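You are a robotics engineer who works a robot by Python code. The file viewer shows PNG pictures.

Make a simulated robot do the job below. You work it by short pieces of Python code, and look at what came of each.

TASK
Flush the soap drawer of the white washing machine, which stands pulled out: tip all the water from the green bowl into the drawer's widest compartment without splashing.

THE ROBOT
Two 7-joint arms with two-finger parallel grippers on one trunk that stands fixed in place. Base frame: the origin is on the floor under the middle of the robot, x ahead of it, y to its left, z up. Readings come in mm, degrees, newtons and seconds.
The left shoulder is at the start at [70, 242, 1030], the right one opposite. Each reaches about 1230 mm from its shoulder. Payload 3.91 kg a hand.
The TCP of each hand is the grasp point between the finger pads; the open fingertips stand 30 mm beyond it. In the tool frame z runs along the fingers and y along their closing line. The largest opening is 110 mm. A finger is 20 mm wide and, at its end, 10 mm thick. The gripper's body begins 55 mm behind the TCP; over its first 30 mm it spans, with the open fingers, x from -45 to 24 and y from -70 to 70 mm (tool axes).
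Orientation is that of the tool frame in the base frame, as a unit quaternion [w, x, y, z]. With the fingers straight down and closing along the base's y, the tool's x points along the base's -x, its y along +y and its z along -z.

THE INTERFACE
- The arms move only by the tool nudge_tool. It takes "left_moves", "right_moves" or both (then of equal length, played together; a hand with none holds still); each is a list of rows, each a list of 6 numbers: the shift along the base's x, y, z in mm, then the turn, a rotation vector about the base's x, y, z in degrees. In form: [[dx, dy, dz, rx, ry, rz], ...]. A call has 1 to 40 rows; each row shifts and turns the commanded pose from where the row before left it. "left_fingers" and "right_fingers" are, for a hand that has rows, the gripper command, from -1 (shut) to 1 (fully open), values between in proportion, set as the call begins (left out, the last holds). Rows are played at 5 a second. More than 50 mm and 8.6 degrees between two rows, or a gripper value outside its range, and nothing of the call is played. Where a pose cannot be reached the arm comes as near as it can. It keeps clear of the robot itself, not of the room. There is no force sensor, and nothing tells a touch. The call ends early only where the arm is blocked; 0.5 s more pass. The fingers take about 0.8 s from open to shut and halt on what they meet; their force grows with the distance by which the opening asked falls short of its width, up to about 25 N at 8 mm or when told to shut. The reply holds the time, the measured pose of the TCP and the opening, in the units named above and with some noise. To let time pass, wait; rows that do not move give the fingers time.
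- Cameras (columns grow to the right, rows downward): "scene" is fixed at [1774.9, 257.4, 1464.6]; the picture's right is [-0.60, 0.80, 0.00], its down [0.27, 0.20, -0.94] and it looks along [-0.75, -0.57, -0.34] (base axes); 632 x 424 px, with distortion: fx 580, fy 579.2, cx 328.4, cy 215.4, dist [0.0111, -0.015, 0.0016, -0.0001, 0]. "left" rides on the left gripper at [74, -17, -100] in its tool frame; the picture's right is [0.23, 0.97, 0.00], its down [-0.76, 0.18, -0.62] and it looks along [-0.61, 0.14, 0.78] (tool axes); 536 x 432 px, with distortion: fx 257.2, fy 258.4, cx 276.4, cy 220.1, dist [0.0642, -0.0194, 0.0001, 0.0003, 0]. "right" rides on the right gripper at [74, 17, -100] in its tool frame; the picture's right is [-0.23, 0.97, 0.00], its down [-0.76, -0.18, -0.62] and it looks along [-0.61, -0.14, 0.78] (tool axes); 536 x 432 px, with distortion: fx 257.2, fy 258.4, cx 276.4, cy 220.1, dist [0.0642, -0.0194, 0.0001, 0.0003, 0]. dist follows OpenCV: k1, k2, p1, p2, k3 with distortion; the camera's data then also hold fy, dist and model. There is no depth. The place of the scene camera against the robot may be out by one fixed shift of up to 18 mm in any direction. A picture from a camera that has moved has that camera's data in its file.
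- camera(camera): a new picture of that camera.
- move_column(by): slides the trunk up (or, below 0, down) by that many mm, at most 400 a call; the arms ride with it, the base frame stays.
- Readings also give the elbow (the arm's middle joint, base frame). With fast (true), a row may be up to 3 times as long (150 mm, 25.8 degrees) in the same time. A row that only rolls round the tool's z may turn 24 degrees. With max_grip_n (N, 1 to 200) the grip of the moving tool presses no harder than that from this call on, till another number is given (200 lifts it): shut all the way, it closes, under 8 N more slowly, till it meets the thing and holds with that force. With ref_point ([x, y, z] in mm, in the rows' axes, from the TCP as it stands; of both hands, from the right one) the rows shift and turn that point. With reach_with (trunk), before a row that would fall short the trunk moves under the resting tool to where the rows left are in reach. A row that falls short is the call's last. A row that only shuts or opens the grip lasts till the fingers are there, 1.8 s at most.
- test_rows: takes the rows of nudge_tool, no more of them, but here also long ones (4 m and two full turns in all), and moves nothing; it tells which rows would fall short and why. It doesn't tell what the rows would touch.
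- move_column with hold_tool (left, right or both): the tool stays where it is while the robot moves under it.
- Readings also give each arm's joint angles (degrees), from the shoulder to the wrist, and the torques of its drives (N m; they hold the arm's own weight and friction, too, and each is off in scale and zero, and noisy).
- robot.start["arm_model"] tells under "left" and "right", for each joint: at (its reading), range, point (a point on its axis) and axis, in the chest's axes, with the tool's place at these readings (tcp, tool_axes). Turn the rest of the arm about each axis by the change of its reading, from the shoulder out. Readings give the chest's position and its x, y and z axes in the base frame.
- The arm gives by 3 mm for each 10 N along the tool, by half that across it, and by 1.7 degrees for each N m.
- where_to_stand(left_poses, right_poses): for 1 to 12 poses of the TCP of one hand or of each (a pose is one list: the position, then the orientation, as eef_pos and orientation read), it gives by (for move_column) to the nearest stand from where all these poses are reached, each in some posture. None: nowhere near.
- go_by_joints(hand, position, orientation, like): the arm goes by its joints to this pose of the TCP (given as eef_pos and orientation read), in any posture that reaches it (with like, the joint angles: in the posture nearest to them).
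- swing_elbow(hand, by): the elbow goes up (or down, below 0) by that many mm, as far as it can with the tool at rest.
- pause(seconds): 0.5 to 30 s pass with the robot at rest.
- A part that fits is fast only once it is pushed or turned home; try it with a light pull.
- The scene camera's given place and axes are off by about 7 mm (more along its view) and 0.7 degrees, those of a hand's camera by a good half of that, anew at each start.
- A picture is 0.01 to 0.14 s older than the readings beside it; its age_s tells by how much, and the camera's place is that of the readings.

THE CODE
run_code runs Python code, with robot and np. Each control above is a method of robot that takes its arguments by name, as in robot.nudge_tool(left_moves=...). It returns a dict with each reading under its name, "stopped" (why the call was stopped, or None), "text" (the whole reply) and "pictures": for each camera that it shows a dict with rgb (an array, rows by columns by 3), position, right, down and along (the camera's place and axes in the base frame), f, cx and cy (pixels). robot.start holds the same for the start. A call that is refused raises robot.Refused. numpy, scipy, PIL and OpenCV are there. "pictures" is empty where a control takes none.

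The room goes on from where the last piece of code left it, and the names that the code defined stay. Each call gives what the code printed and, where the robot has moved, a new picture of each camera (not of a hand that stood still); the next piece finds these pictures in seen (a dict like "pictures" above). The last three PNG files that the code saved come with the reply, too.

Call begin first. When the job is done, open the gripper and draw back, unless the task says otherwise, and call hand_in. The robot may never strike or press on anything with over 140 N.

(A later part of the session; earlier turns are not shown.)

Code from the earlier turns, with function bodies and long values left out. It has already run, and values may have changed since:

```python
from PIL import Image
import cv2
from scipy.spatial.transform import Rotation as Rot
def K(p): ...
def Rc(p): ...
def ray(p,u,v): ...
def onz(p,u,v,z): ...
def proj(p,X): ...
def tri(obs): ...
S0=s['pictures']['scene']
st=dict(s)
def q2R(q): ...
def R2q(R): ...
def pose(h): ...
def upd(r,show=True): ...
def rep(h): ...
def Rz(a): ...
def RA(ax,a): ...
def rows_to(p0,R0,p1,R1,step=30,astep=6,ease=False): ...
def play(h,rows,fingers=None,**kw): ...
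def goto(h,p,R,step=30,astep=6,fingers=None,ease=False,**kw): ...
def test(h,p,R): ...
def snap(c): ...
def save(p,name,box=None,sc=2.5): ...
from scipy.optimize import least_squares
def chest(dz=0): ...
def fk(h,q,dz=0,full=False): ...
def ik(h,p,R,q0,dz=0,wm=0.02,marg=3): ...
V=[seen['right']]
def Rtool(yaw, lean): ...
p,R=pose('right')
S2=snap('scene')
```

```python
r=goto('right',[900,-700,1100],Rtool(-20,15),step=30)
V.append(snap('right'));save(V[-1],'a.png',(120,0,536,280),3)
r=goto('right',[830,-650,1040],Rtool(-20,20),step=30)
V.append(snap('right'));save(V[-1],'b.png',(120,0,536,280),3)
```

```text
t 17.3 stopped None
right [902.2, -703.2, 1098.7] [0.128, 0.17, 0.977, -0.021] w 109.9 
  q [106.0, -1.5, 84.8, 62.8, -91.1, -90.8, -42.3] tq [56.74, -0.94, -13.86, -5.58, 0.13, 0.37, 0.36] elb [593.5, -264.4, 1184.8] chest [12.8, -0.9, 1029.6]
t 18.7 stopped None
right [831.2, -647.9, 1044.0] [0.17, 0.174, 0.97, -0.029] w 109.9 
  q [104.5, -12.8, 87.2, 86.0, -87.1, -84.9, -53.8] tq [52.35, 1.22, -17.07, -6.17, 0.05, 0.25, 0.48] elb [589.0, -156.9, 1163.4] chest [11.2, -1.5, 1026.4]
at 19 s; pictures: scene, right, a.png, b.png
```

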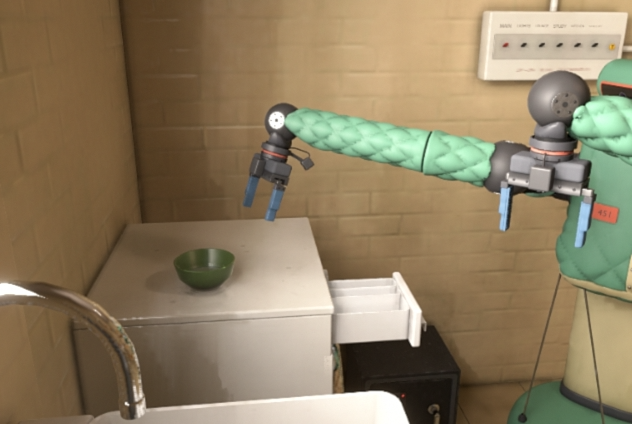

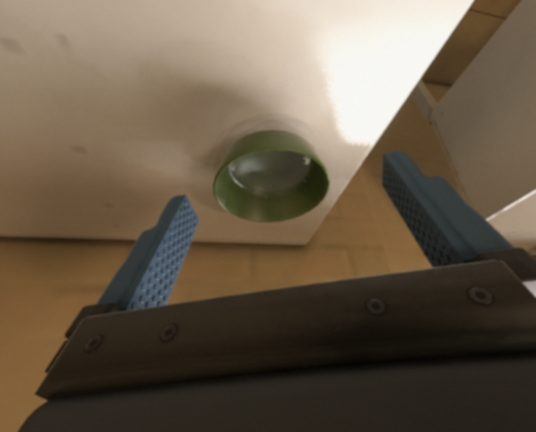

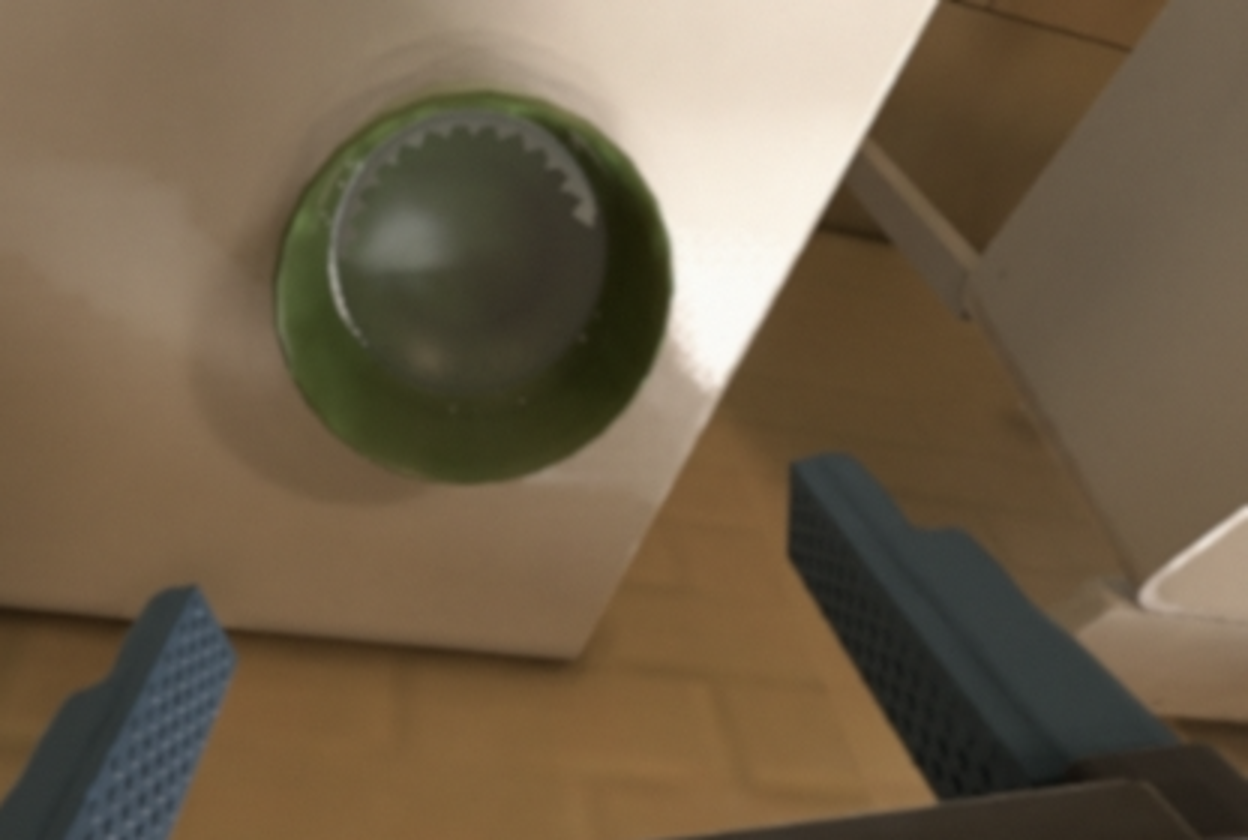

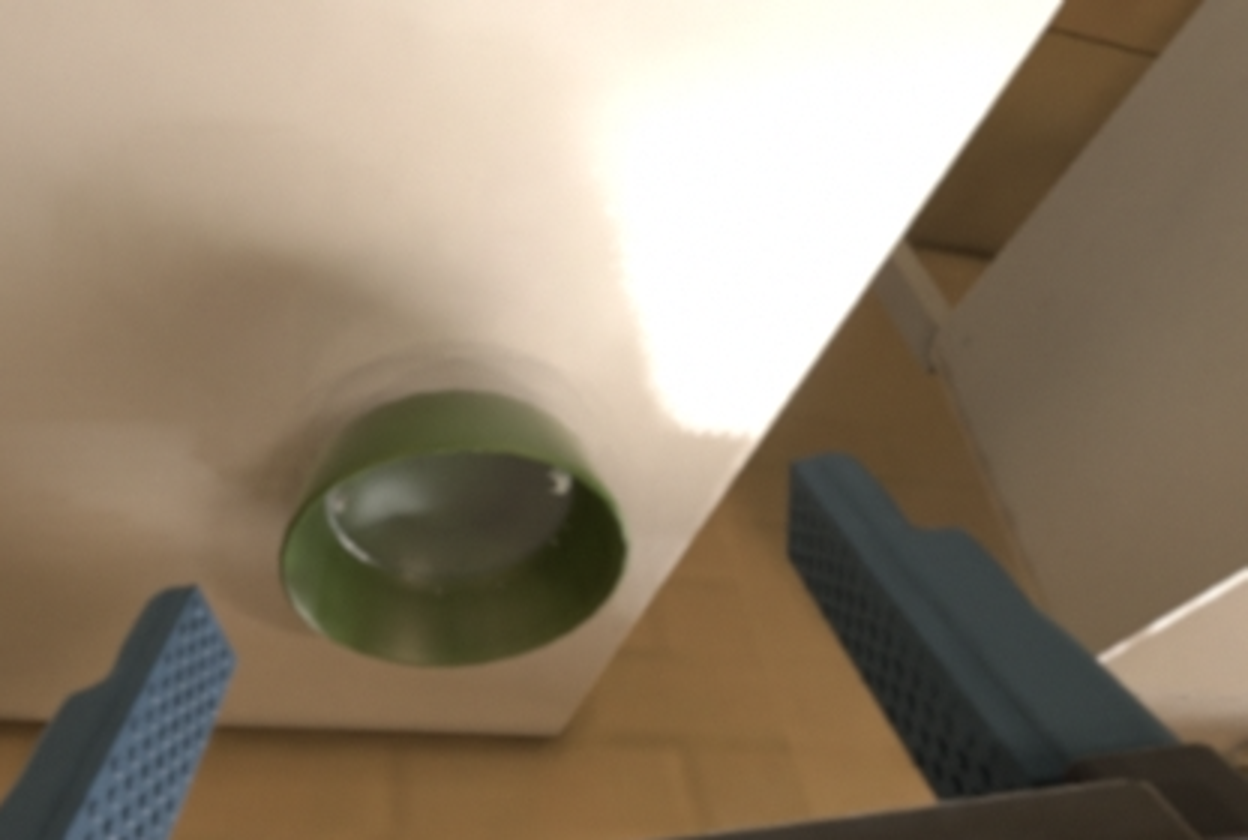

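```python
def gmask(p,roi):
    a=cv2.GaussianBlur(p['rgb'].astype(np.float32),(0,0),0.7)
    g=(a[...,1]-a[...,0])/(a.sum(2)+20)
    m=(g>-0.012).astype(np.uint8);mm=np.zeros_like(m);x0,y0,x1,y1=roi;mm[y0:y1,x0:x1]=m[y0:y1,x0:x1]
    mm[(a[...,2]>a[...,1]*0.93)]=0
    n,l,stt,_=cv2.connectedComponentsWithStats(mm);k=1+np.argmax(stt[1:,4]);return (l==k).astype(np.uint8)
rois={0:(270,220,375,300),1:(235,70,384,205),2:(180,0,410,175),4:(215,0,480,110),5:(195,15,360,175),6:(200,115,345,235)}
tiles=[]
for i,roi in rois.items():
    m=gmask(V[i],roi);c=cv2.findContours(m,cv2.RETR_EXTERNAL,cv2.CHAIN_APPROX_NONE)[0][0];h=cv2.convexHull(c)
    im=cv2.resize(V[i]['rgb'],None,fx=3,fy=3,interpolation=cv2.INTER_CUBIC);cv2.polylines(im,[h*3+1],True,(255,0,0),1)
    x0,y0,x1,y1=roi;t=im[y0*3:y1*3,x0*3:x1*3];T=np.zeros((530,800,3),np.uint8);T[:t.shape[0],:t.shape[1]]=t;tiles.append(T)
Image.fromarray(np.vstack([np.hstack(tiles[i:i+2]) for i in (0,2,4)])).save('a.png')
save(V[3],'b.png',(236,0,536,200),4)
```

```text
at 19 s; pictures: a.png, b.png
```

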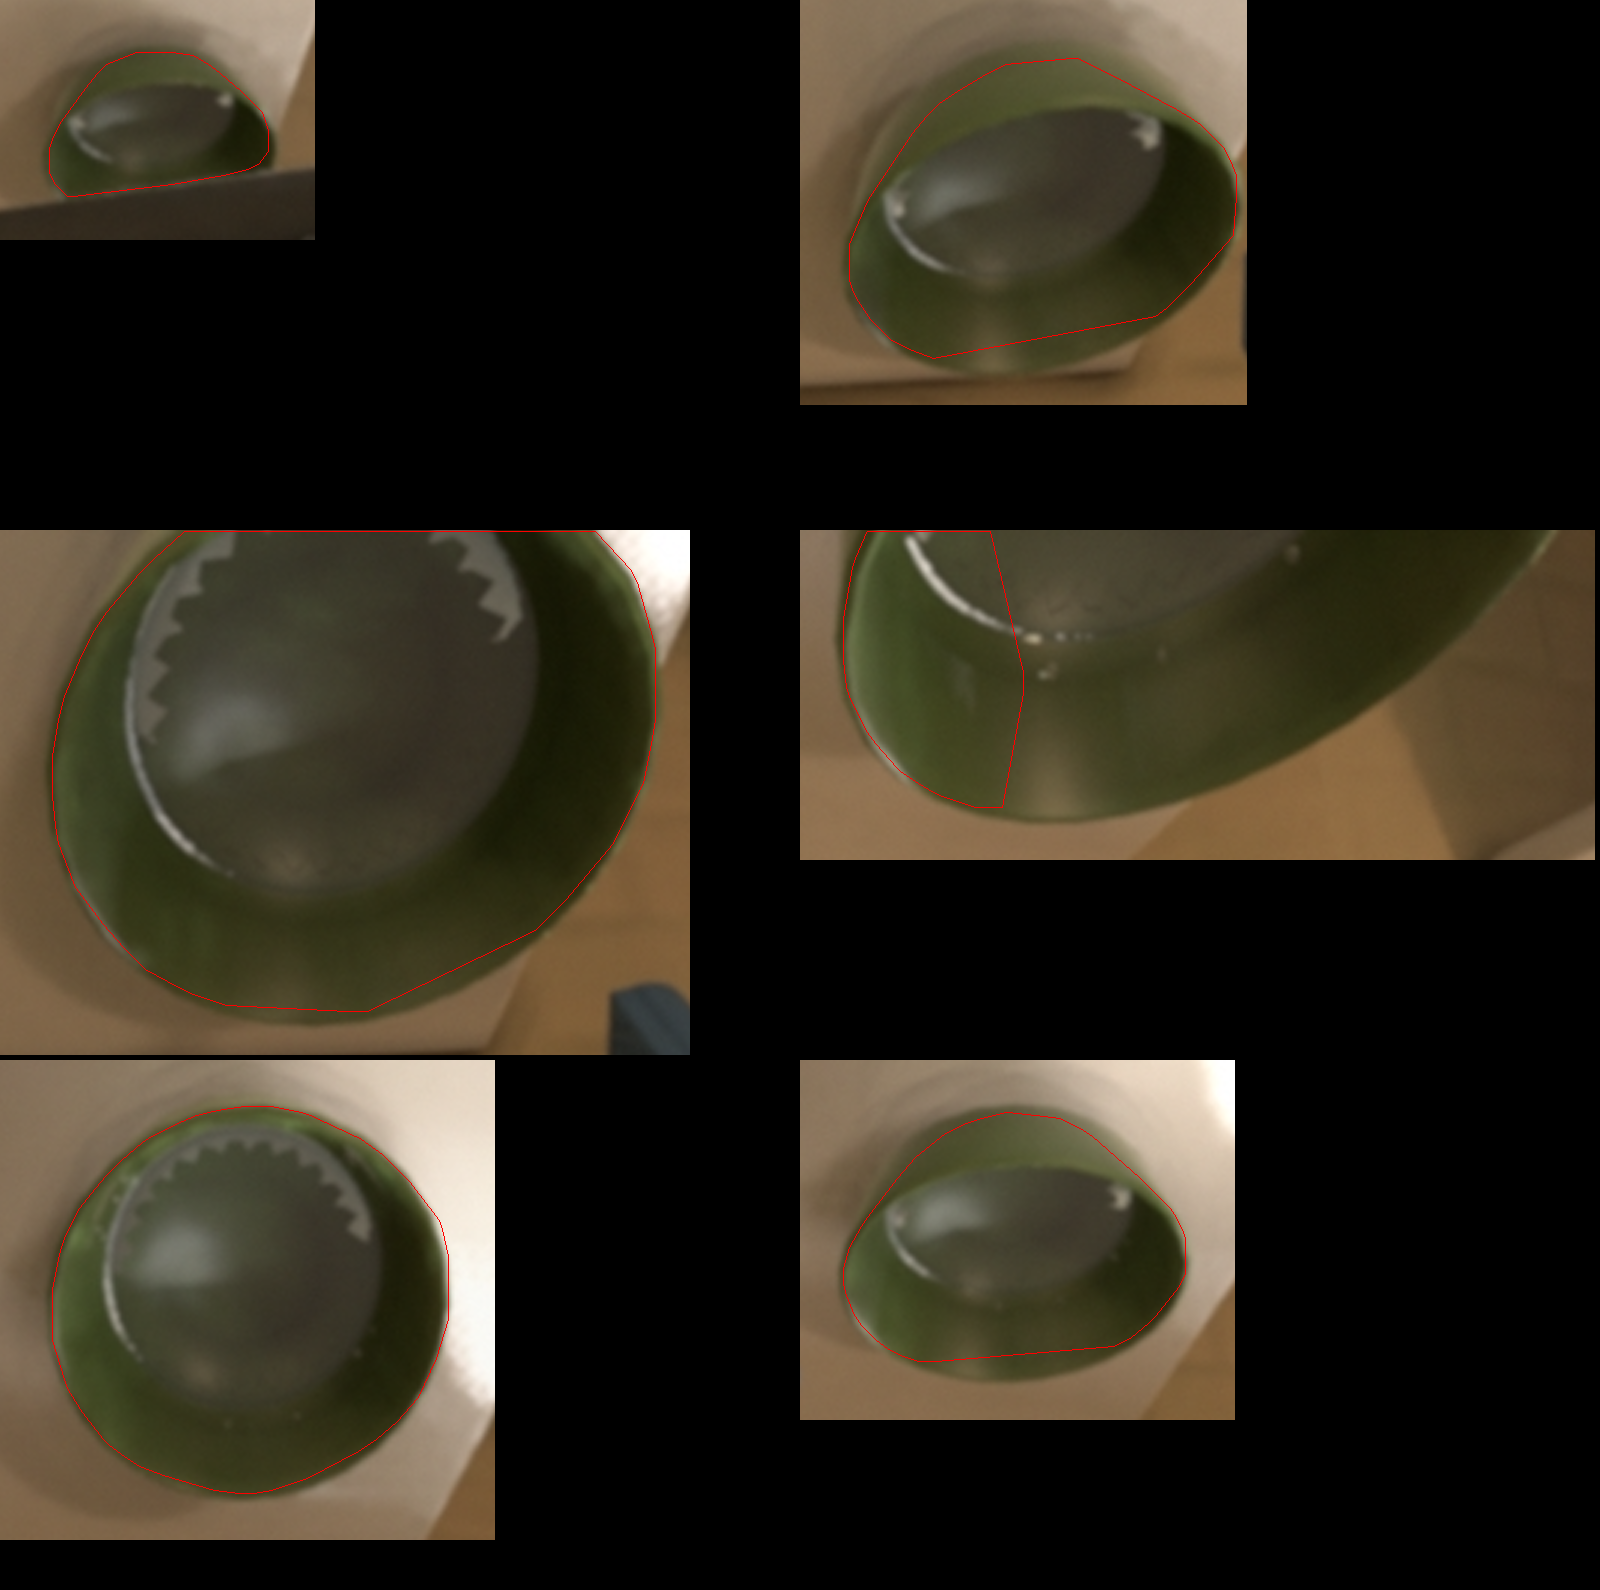

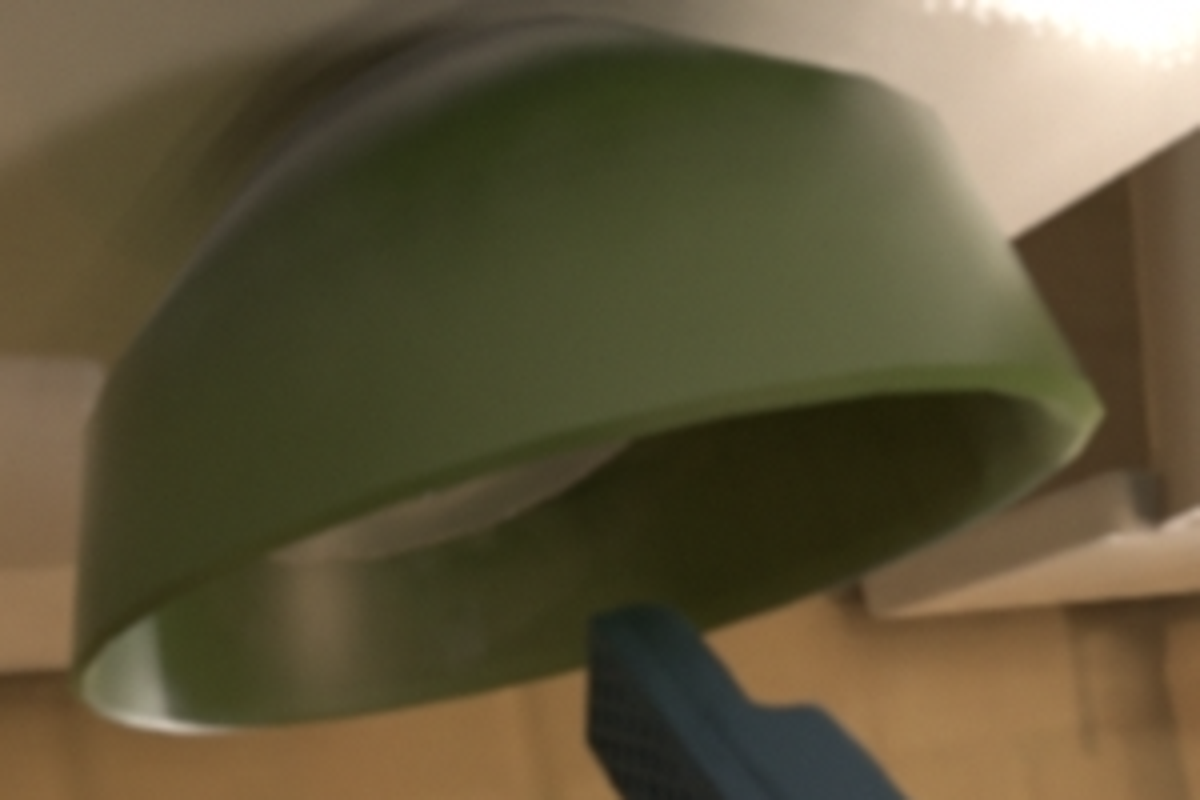

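```python
def T(pts,off,roi,sc=3): return (np.array(pts,float)-off+0.5)/sc-0.5+roi
rim={1:T([(845,270),(880,338),(930,362),(1000,374),(1080,360),(1160,320),(1220,258),(1238,205),(1228,155),(1180,118),(1100,104),(1020,116),(940,150),(880,195)],(800,0),(235,70)),
2:T([(50,770),(60,850),(100,930),(160,985),(240,1017),(310,1024),(400,1012),(490,975),(570,910),(630,825),(660,720),(652,620),(600,535),(65,680),(105,605),(165,537)],(0,530),(180,0)),
5:T([(48,1310),(70,1400),(140,1470),(245,1498),(350,1467),(425,1390),(450,1290),(430,1200),(360,1133),(250,1103),(150,1138),(75,1215)],(0,1060),(195,15)),
6:T([(840,1280),(860,1330),(920,1368),(1000,1382),(1090,1366),(1160,1320),(1188,1265),(1170,1215),(1110,1178),(1030,1166),(950,1178),(880,1210)],(800,1060),(200,115)),
4:T([(838,630),(855,720),(910,782),(980,813),(1050,823),(1190,803),(1300,757),(1390,705),(1480,632),(1555,545)],(800,530),(215,0))}
th=np.linspace(0,2*np.pi,721)
def circ(c,r,R=None):
    X=np.c_[r*np.cos(th),r*np.sin(th),0*th]
    if R is not None: X=R.apply(X)
    return X+c
def dpoly(P,pts):
    A=P[:-1];B=P[1:];d=B-A;out=[]
    for x in pts:
        t=np.clip(((x-A)*d).sum(1)/((d*d).sum(1)+1e-12),0,1);e=x-A-t[:,None]*d;n=np.linalg.norm(e,axis=1);k=np.argmin(n)
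        out.append(n[k]*np.sign(d[k,0]*e[k,1]-d[k,1]*e[k,0]))
    return np.array(out)
def f(x):
    return np.concatenate([dpoly(proj(V[i],circ([*(x[0:2] if i<3 else x[2:4]),x[4]],x[5])),pts) for i,pts in rim.items()])
rr=least_squares(f,[1060,-760,980,-720,925,70]);print(rr.x,np.std(rr.fun));print(rr.fun)
B0=np.r_[rr.x[:2],rr.x[4]];B1=np.r_[rr.x[2:5]];RB=rr.x[5]
# machine back-left corner & stain
print(tri([(V[1],346,192),(V[2],343,173),(V[4],312,123),(V[5],312,219.5),(V[6],306,245),(S0,74,323)]))
print(tri([(V[1],346,192),(V[2],343,173),(V[4],312,123),(V[5],312,219.5),(V[6],306,245)]))
print(tri([(V[0],156,164),(V[1],9,62),(V[6],9,44)]))
print(tri([(V[1],89,155),(V[6],78,149)]))
print(proj(S0,circ(B0,RB)).min(0),proj(S0,circ(B0,RB)).max(0),proj(S0,circ(B1,RB)).min(0),proj(S0,circ(B1,RB)).max(0))
```

```text
[1041.5 -754.   950.2 -718.4  923.2   68. ] 1.275214068321776
[ 0.3 -1.1 -1.8 -0.8 -1.1 -1.7 -1.9 -1.1  0.9  0.7 -0.3 -1.1 -1.5 -0.4
 -0.8 -0.8 -0.4 -0.  -0.4 -0.8 -0.6  0.  -0.2 -0.1 -0.5  0.  -1.1  0.1
 -0.1  0.4 -0.6  0.  -0.5 -0.1  0.3  1.   1.2  2.2  0.2 -0.  -2.1 -1.8
  1.2 -0.3 -1.4 -1.5 -1.9 -2.6 -1.2 -0.3 -0.4 -0.5 -0.2  1.3  4.4  2.3
 -0.1 -0.8 -0.2  1.   1.3  2.3  2.7  2.2]
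(array([1244.3, -808.9,  849.6]), [1.8, 1.1, 4.5, 2.2, 2.8, 2.3])
(array([1231. , -804.5,  857.9]), [2.4, 1.6, 1.4, 0.6, 2.8])
(array([ 755.7, -850.3,  855.1]), [34.1, 69.8, 35.7])
(array([ 863.4, -994.7,  811.1]), [44.3, 44.3])
[135.  252.1] [197.6 277.1] [178.3 243.7] [237.7 267. ]
at 19 s; pictures: none, as the robot has not moved
```

```python
U=np.array([-.715,-.698,0]);N=np.array([-.698,.715,0]);Z=np.array([0,0,1.])
def dirv(a): return np.array([np.cos(np.radians(a)),np.sin(np.radians(a)),0])
def grasp_in_bowl(sgn,wall=15,depth=0,r=66.5):
    # bowl frame: origin rim centre, grasp at +x
    w=np.radians(wall);z=np.array([-np.sin(w),0,-np.cos(w)]);y=sgn*np.array([np.cos(w),0,-np.sin(w)]);x=np.cross(y,z)
    return np.array([r,0,0])+z*depth,Rot.from_matrix(np.c_[x,y,z])
def tcp_from_bowl(c,Rb,G): return c+Rb.apply(G[0]),Rb*G[1]
def pour_bowl(L,pa,psi,tilt):
    d=dirv(pa);Rt=RA(np.cross(Z,d),tilt) if tilt else Rot.identity()
    return L-Rt.apply(d*RB),Rt*Rz(pa+psi)
L=np.array([775,-412,845.])
for dz in (0,150):
 for pa,psi in [(134,180),(134,120),(134,-120),(224,180),(224,-90),(224,-135),(224,135)]:
  for sgn in (1,-1):
    G=grasp_in_bowl(sgn);q=np.array([90,70,-80,100,-75,100,0.]);out=[]
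    best=None
    for q7 in(-120,0,120):
        q[6]=q7;qq,e=ik('right',*tcp_from_bowl(*pour_bowl(L,pa,psi,0),G),q,dz)
        if best is None or e<best[1]-1: best=(qq,e)
    q=best[0];em=best[1];q_0=q.copy();mn=999
    for t in range(10,111,10):
        q,e=ik('right',*tcp_from_bowl(*pour_bowl(L,pa,psi,t),G),q,dz);em=max(em,e);mn=min(mn,abs(q[5]))
    print(dz,pa,psi,sgn,round(em),q_0.round(),q.round(),round(mn))
```

```text
0 134 180 1 5 [ 89.  54. -89.  72. -77.  97. -25.] [ 127.   44. -144.  125. -161.  111.   37.] 90
0 134 180 -1 96 [ 92.  54. -92.  72. -75.  96. 154.] [  90.   61.  -87.  126. -161.  108.  169.] 89
0 134 120 1 72 [ 88.  67. -87.  89. -79.  82.  37.] [ 127.   50. -144.  129. -161.  108.   93.] 77
0 134 120 -1 72 [  83.   67.  -81.   89.  -81.   84. -142.] [ 127.   50. -144.  129. -161.  108.  -87.] 78
0 134 -120 1 36 [ 90.  47. -90.  72. -87. 105. -78.] [ 122.   34. -144.  114. -152.  112.  -15.] 101
0 134 -120 -1 36 [ 90.  47. -91.  72. -87. 105. 102.] [ 122.   34. -144.  114. -152.  112.  165.] 101
0 224 180 1 0 [ 90.  42. -90.  81. -91. 105. -95.] [  15.   74.  -12.  113.  -24.   18. -167.] 17
0 224 180 -1 0 [ 90.  42. -90.  81. -91. 105.  85.] [ 15.  74. -12. 113. -24.  18.  13.] 17
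0 224 -90 1 0 [ 105.   53. -109.  108.  -98.   83. -169.] [   2.   52.   -2.  123. -161.    1. -137.] 1
0 224 -90 -1 0 [  81.   54.  -78.  108. -109.   98.    7.] [   2.   52.   -2.  123. -161.    1.   43.] 1
0 224 -135 1 0 [  91.   46.  -91.   95.  -99.  101. -130.] [   6.   71.   -7.  123. -145.    0.  -94.] 0
0 224 -135 -1 0 [  84.   46.  -81.   95. -104.  106.   49.] [   6.   71.   -7.  123. -139.    0.   80.] 0
0 224 135 1 0 [ 90.  43. -90.  74. -82. 103. -58.] [  30.   73.  -30.  101.   -5.   36. -143.] 34
0 224 135 -1 0 [ 91.  43. -92.  74. -81. 102. 122.] [ 34.  74. -34. 101.  -1.  36.  34.] 34
150 134 180 1 23 [ 80.  53. -90.  69. -80.  87. -29.] [ 112.   40. -144.  120. -161.  112.   47.] 80
150 134 180 -1 136 [ 82.  53. -93.  69. -78.  86. 151.] [  75.   60.  -82.  123. -161.  104.  169.] 80
150 134 120 1 89 [ 78.  66. -89.  87. -82.  70.  34.] [ 111.   44. -144.  122. -161.  112.  105.] 66
150 134 120 -1 89 [  74.   66.  -84.   87.  -84.   72. -145.] [ 111.   44. -144.  122. -161.  112.  -75.] 67
150 134 -120 1 45 [ 81.  46. -91.  70. -90.  95. -80.] [ 108.   32. -144.  108. -155.  112.   -7.] 92
150 134 -120 -1 47 [ 81.  46. -91.  70. -90.  95. 100.] [ 108.   33. -144.  109. -158.  112.  169.] 92
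150 224 180 1 0 [ 82.  41. -93.  79. -96.  96. -95.] [   3.   58.   -4.  109.  -38.   26. -169.] 17
150 224 180 -1 0 [ 81.  41. -91.  79. -97.  96.  85.] [  4.  60.  -6. 109. -34.  25.   8.] 17
150 224 -90 1 0 [  83.   53.  -97.  105. -113.   82. -168.] [  -4.   46.   -7.  114. -161.  -12. -147.] 3
150 224 -90 -1 0 [  68.   53.  -78.  105. -119.   90.    8.] [  -4.   46.   -7.  114. -161.  -12.   33.] 3
150 224 -135 1 0 [  83.   45.  -95.   93. -105.   91. -129.] [  -1.   63.  -11.  117. -154.   -8.  -98.] 0
150 224 -135 -1 0 [  71.   44.  -78.   93. -114.  100.   48.] [   0.   65.  -13.  117. -140.  -10.   70.] 0
150 224 135 1 0 [ 81.  42. -91.  71. -87.  94. -60.] [  17.   63.  -21.   95.  -12.   41. -148.] 35
150 224 135 -1 0 [ 81.  42. -92.  71. -86.  94. 120.] [ 17.  63. -23.  95. -10.  41.  30.] 34
at 19 s; pictures: none, as the robot has not moved
```

```python
r=upd(robot.move_column(by=150));rep('right');rep('left')
pt=np.array([700,-520,1200.]);Rt=Rtool(-20,10)
qa=np.array(st['right_joint angles'])
for q0 in ([90,55,-90,90,-80,95,-90],[90,55,-90,90,100,-95,90],[60,55,-60,90,-80,95,-90]):
    q,e=ik('right',pt,Rt,np.array(q0,float));print(q,e)
    for t in np.linspace(0,1,6):
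        P,M,pts=fk('right',qa+(q-qa)*t,full=True);print('   ',P,pts[3],pts[5])
```

```text
t 21.1 stopped None
right [833.0, -647.2, 1192.4] [0.169, 0.172, 0.97, -0.03] w 109.9 
  q [104.3, -13.0, 87.2, 86.4, -86.9, -85.0, -54.0] tq [53.75, 1.0, -17.17, -5.56, 0.03, 0.35, 0.33] elb [588.6, -154.2, 1313.1] chest [14.8, 0.6, 1180.1]
left [851.2, -2.5, 1295.9] [-0.002, 0.0, 1.0, 0.001] w 110.0 
  q [102.4, 18.9, -73.6, 76.8, -83.1, 112.1, -119.1] tq [55.3, 1.05, 17.99, -1.88, 0.1, 0.23, 0.27] elb [579.5, 383.3, 1304.4] chest [14.8, 0.6, 1180.1]
[ 102.6   73.4  -82.1  106.3  -88.9  102.  -127.6] 0.004899835926795828
    [ 822.1 -643.  1203.3] [ 593.3 -153.8 1313.7] [ 760.  -620.9 1381.5]
    [ 524.2 -897.5 1585.4] [ 590.9 -309.4 1331. ] [ 523.5 -711.  1622.1]
    [ 297.3 -686.5 1925.6] [ 551.2 -449.6 1331.5] [ 380.8 -604.  1776.2]
    [ 445.2 -336.9 1945.2] [ 482.3 -571.4 1313.6] [ 421.2 -451.9 1795.8]
    [ 718.6 -293.9 1614.1] [ 385.5 -673.  1277.7] [ 573.6 -408.3 1658.7]
    [ 700. -520. 1200.] [ 258.7 -747.2 1227.8] [ 669.  -508.8 1387.1]
[ 102.6   73.4  -82.1  106.3   91.1 -102.    52.5] 0.004898819335649616
    [ 822.1 -643.  1203.3] [ 593.3 -153.8 1313.7] [ 760.  -620.9 1381.5]
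    [ 659.2 -813.1 1536.8] [ 590.9 -309.4 1331. ] [ 523.5 -711.  1622. ]
    [ 530.1 -718.6 1802.2] [ 551.2 -449.6 1331.5] [ 380.8 -604.  1776.2]
    [ 597.7 -513.6 1829.5] [ 482.3 -571.4 1313.6] [ 421.1 -451.9 1795.8]
    [ 740.2 -444.4 1574.7] [ 385.5 -673.  1277.7] [ 573.6 -408.3 1658.7]
    [ 700. -520. 1200.] [ 258.7 -747.2 1227.7] [ 669.  -508.7 1387.1]
[  78.8   70.3  -52.8  106.3  -94.8  110.5 -127.8] 0.0052271436944054455
    [ 822.1 -643.  1203.3] [ 593.3 -153.8 1313.7] [ 760.  -620.9 1381.5]
    [ 567.7 -918.9 1488.9] [ 602.7 -305.7 1284.6] [ 568.8 -735.5 1538.9]
    [ 387.5 -791.7 1814.2] [ 571.8 -445.2 1247.6] [ 451.7 -687.5 1668.9]
    [ 513.6 -480.2 1873.2] [ 506.1 -566.4 1210. ] [ 471.  -566.6 1709.4]
    [ 731.  -371.1 1576.2] [ 409.6 -665.8 1179. ] [ 583.7 -485.5 1612.3]
    [ 700. -520. 1200.] [ 285.2 -738.7 1162.5] [ 669.  -508.8 1387.1]
at 21 s; pictures: scene, right, left
```

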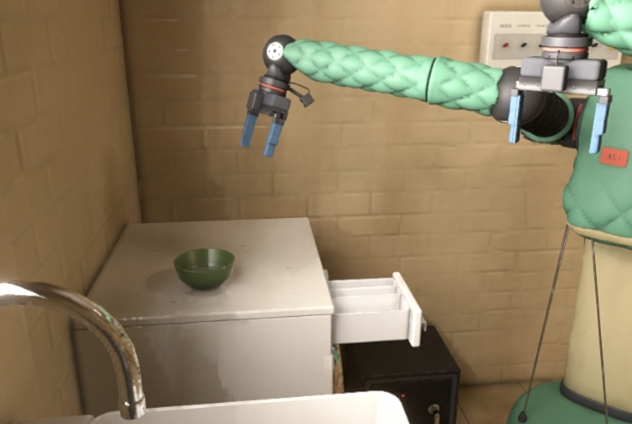

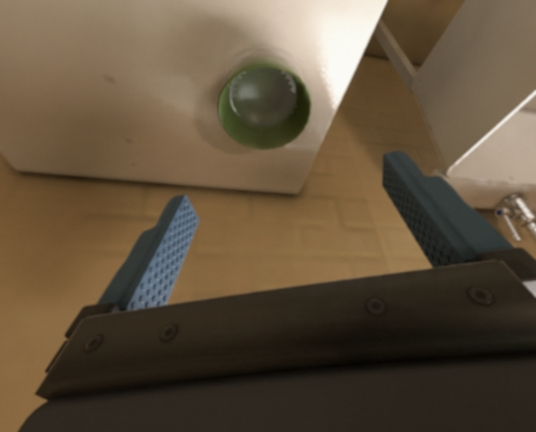

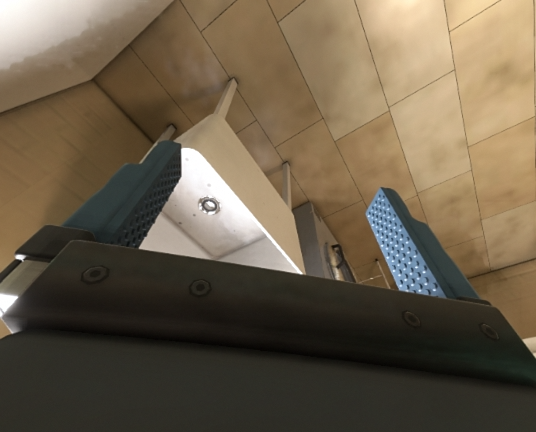

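```python
r=goto('right',[950,-640,1230],Rtool(-20,55),step=30)
r=upd(robot.swing_elbow(hand='right',by=-400));rep('right');print(r['text'][:300])
```

```text
t 22.8 stopped None
right [948.4, -640.3, 1230.5] [0.459, 0.155, 0.871, -0.08] w 109.9 
  q [103.0, -16.0, 89.6, 86.1, -55.2, -61.5, -61.0] tq [54.74, 2.3, -17.16, -6.6, 0.46, 0.59, 0.21] elb [587.1, -130.4, 1299.9] chest [14.6, 0.9, 1180.3]
t 25.8 stopped None
right [948.9, -640.0, 1230.8] [0.457, 0.155, 0.872, -0.081] w 109.9 
  q [60.9, 14.5, 21.4, 86.1, -4.2, -91.2, -11.3] tq [51.82, 11.8, -0.71, 8.04, 0.13, 1.19, 0.38] elb [539.3, -391.0, 958.4] chest [15.0, -2.3, 1180.0]
time_s: 25.8
left_eef_pos: [850.0, -1.6, 1297.6]
left_orientation: [-0.001, 0.0, 1.0, 0.001]
left_gripper_width: 110.0
left_joint angles: [102.3, 19.1, -73.5, 77.0, -83.1, 112.1, -119.1]
left_joint torques: [55.06, -0.81, 16.7, -1.7, -0.09, 0.07, 0.24]
left_elbow: [576.2, 385.4, 1303.5]
right_eef_po
at 26 s; pictures: scene, right
```

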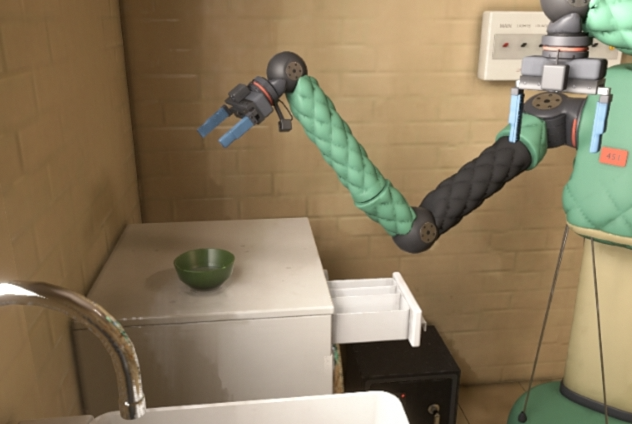

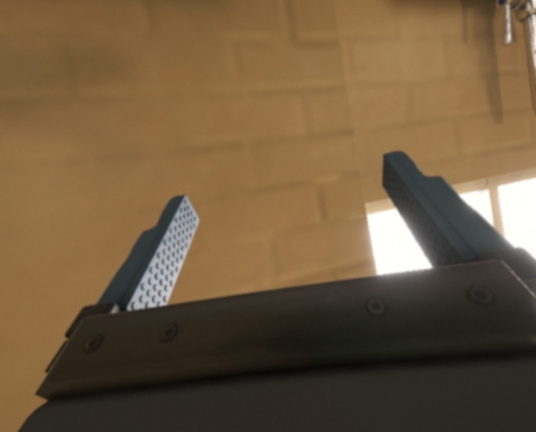

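```python
def ik3(h,p,R,q0,q3,dz=0):
    Rm=R.as_matrix()
    def f(q):
        P,M=fk(h,q,dz);return np.r_[P-p,200*Rot.from_matrix(M@Rm.T).as_rotvec(),3*(q[2]-q3)]
    r=least_squares(f,q0);return r.x
p,R=pose('right');qa=np.array(st['right_joint angles']);Pm,Mm=fk('right',qa);print(Pm-p)
q=qa.copy();qs={}
for q3 in (0,-20,-40,-60,-80):
    q=ik3('right',Pm,Rot.from_matrix(Mm),q,q3);qs[q3]=q;print(q,fk('right',q,full=True)[2][3],fk('right',(q+qa)/2)[0])
r=upd(robot.go_by_joints(hand='right',position=list(p),orientation=R2q(R),like=[float(x) for x in qs[-40]]));rep('right')
```

```text
[-9.5  2.6 11.2]
[ 56.9  33.9   0.   86.1  17.4 -88.7   9.9] [ 470.8 -544.2  966.1] [ 939.7 -638.8 1259.2]
[ 60.4  48.9 -20.   86.1  32.7 -81.7  24.8] [ 409.3 -641.7 1030.4] [ 944.8 -626.3 1301.1]
[ 69.6  58.4 -40.   86.1  42.5 -74.5  34.3] [ 369.6 -690.4 1101.1] [ 954.3 -592.1 1354.2]
[ 82.   63.5 -60.   86.1  49.1 -68.4  40.5] [ 345.2 -711.9 1161.5] [ 963.4 -542.2 1408.6]
[ 96.   65.7 -80.   86.1  54.  -63.   45.2] [ 329.  -720.1 1213.9] [ 969.4 -482.8 1459.4]
t 30.8 stopped None
right [948.3, -640.1, 1230.8] [0.457, 0.154, 0.872, -0.082] w 109.9 
  q [109.7, 65.5, -99.0, 86.0, 58.1, -58.1, 48.9] tq [39.66, -9.49, 22.18, -4.49, -0.77, 0.79, 0.29] elb [313.9, -719.9, 1261.8] chest [12.3, -4.0, 1179.2]
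at 31 s; pictures: scene
```

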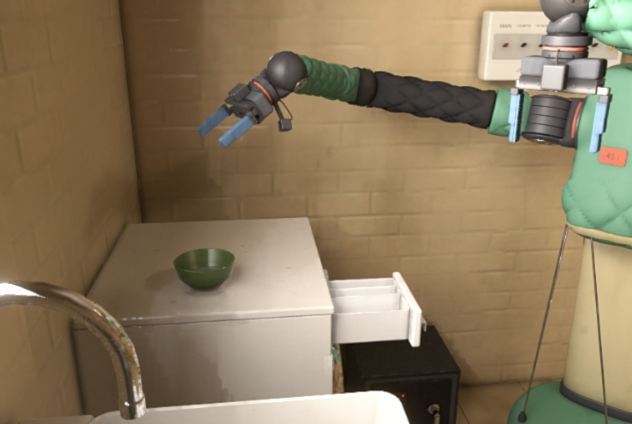

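```python
test('right',[750,-400,1030],Rtool(-30,20))
r=goto('right',[750,-400,1030],Rtool(-30,20),step=35)
D=[snap('right')];save(D[-1],'a.png',(0,0,536,300),2.8)
```

```text
every row is in reach
t 33.5 stopped None
right [751.0, -399.6, 1028.3] [0.17, 0.255, 0.951, -0.045] w 109.9 
  q [103.2, 64.8, -102.3, 114.6, 74.4, -83.5, 80.7] tq [36.43, -4.37, 21.69, -4.4, -0.59, 0.34, 0.28] elb [328.2, -716.7, 1234.9] chest [12.1, -4.2, 1184.5]
at 33 s; pictures: scene, right, a.png
```

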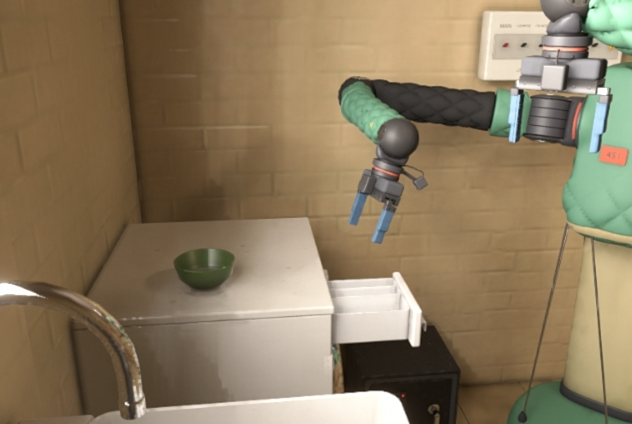

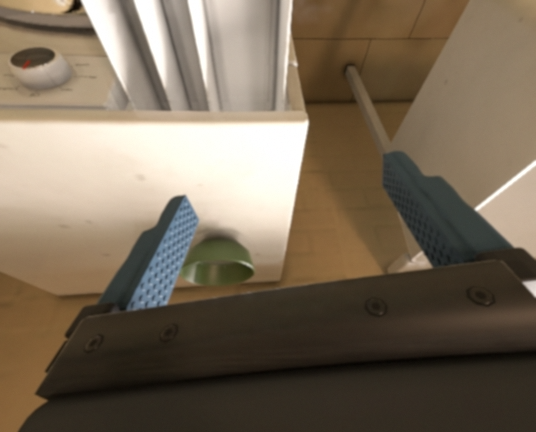

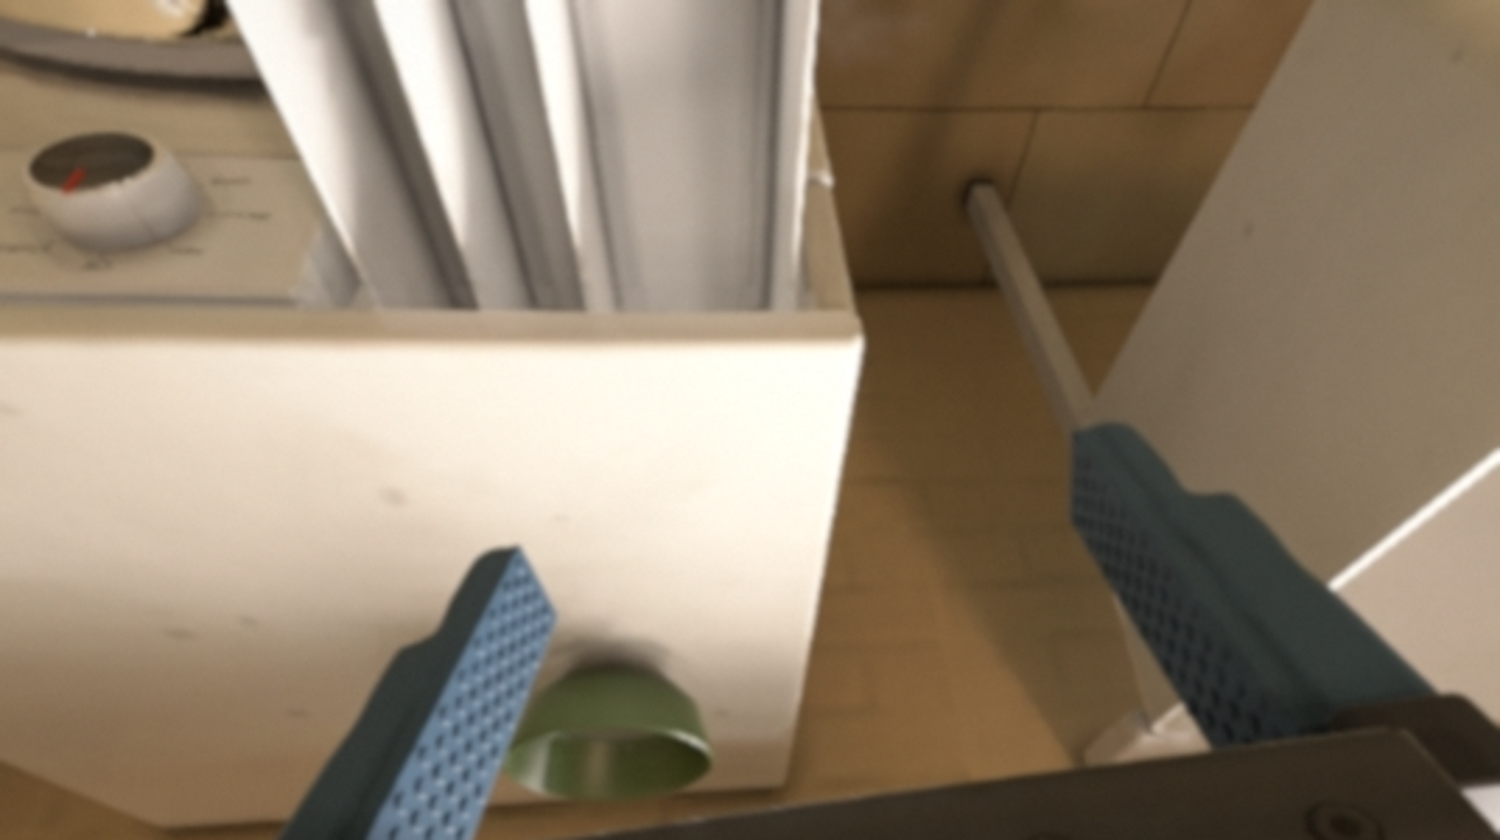

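```python
for i,(p,R) in enumerate([([720,-385,1000],Rtool(-30,-5)),([730,-470,1000],Rtool(50,0)),([830,-380,1010],Rtool(-110,-5))]):
    p0,R0_=pose('right');rows=rows_to(p0,R0_,p,R,35,7)
    t=robot.test_rows(right_moves=rows)['text'];print(t)
    if 'every row' not in t: continue
    play('right',rows);D.append(snap('right'));save(D[-1],'abc'[i]+'.png',(0,0,536,300),2.8)
```

```text
every row is in reach
t 34.8 stopped None
right [720.3, -386.7, 1002.8] [-0.046, 0.258, 0.965, 0.013] w 109.9 
  q [102.1, 63.6, -102.4, 108.1, 99.4, -88.0, 73.6] tq [38.21, -4.0, 21.98, -3.92, -0.07, 0.33, 0.34] elb [339.5, -709.7, 1227.0] chest [11.4, -4.3, 1175.8]
every row is in reach
t 37.6 stopped None
right [728.4, -467.7, 998.7] [0.003, -0.424, 0.905, 0.001] w 109.9 
  q [98.2, 69.1, -99.0, 106.3, 92.1, -87.3, -13.3] tq [35.59, -2.54, 22.11, -3.74, -0.19, 0.2, 0.25] elb [293.6, -733.6, 1214.5] chest [10.9, -4.0, 1187.5]
every row is in reach
t 42.6 stopped None
right [832.0, -382.0, 1009.9] [-0.028, 0.819, 0.571, 0.038] w 109.9 
  q [98.4, 56.5, -98.8, 95.0, 96.9, -82.9, 148.1] tq [43.69, -0.38, 22.75, -3.9, -0.1, 0.34, 0.32] elb [395.9, -673.3, 1225.7] chest [13.3, -3.2, 1183.8]
at 43 s; pictures: scene, right, a.png, b.png, c.png
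```

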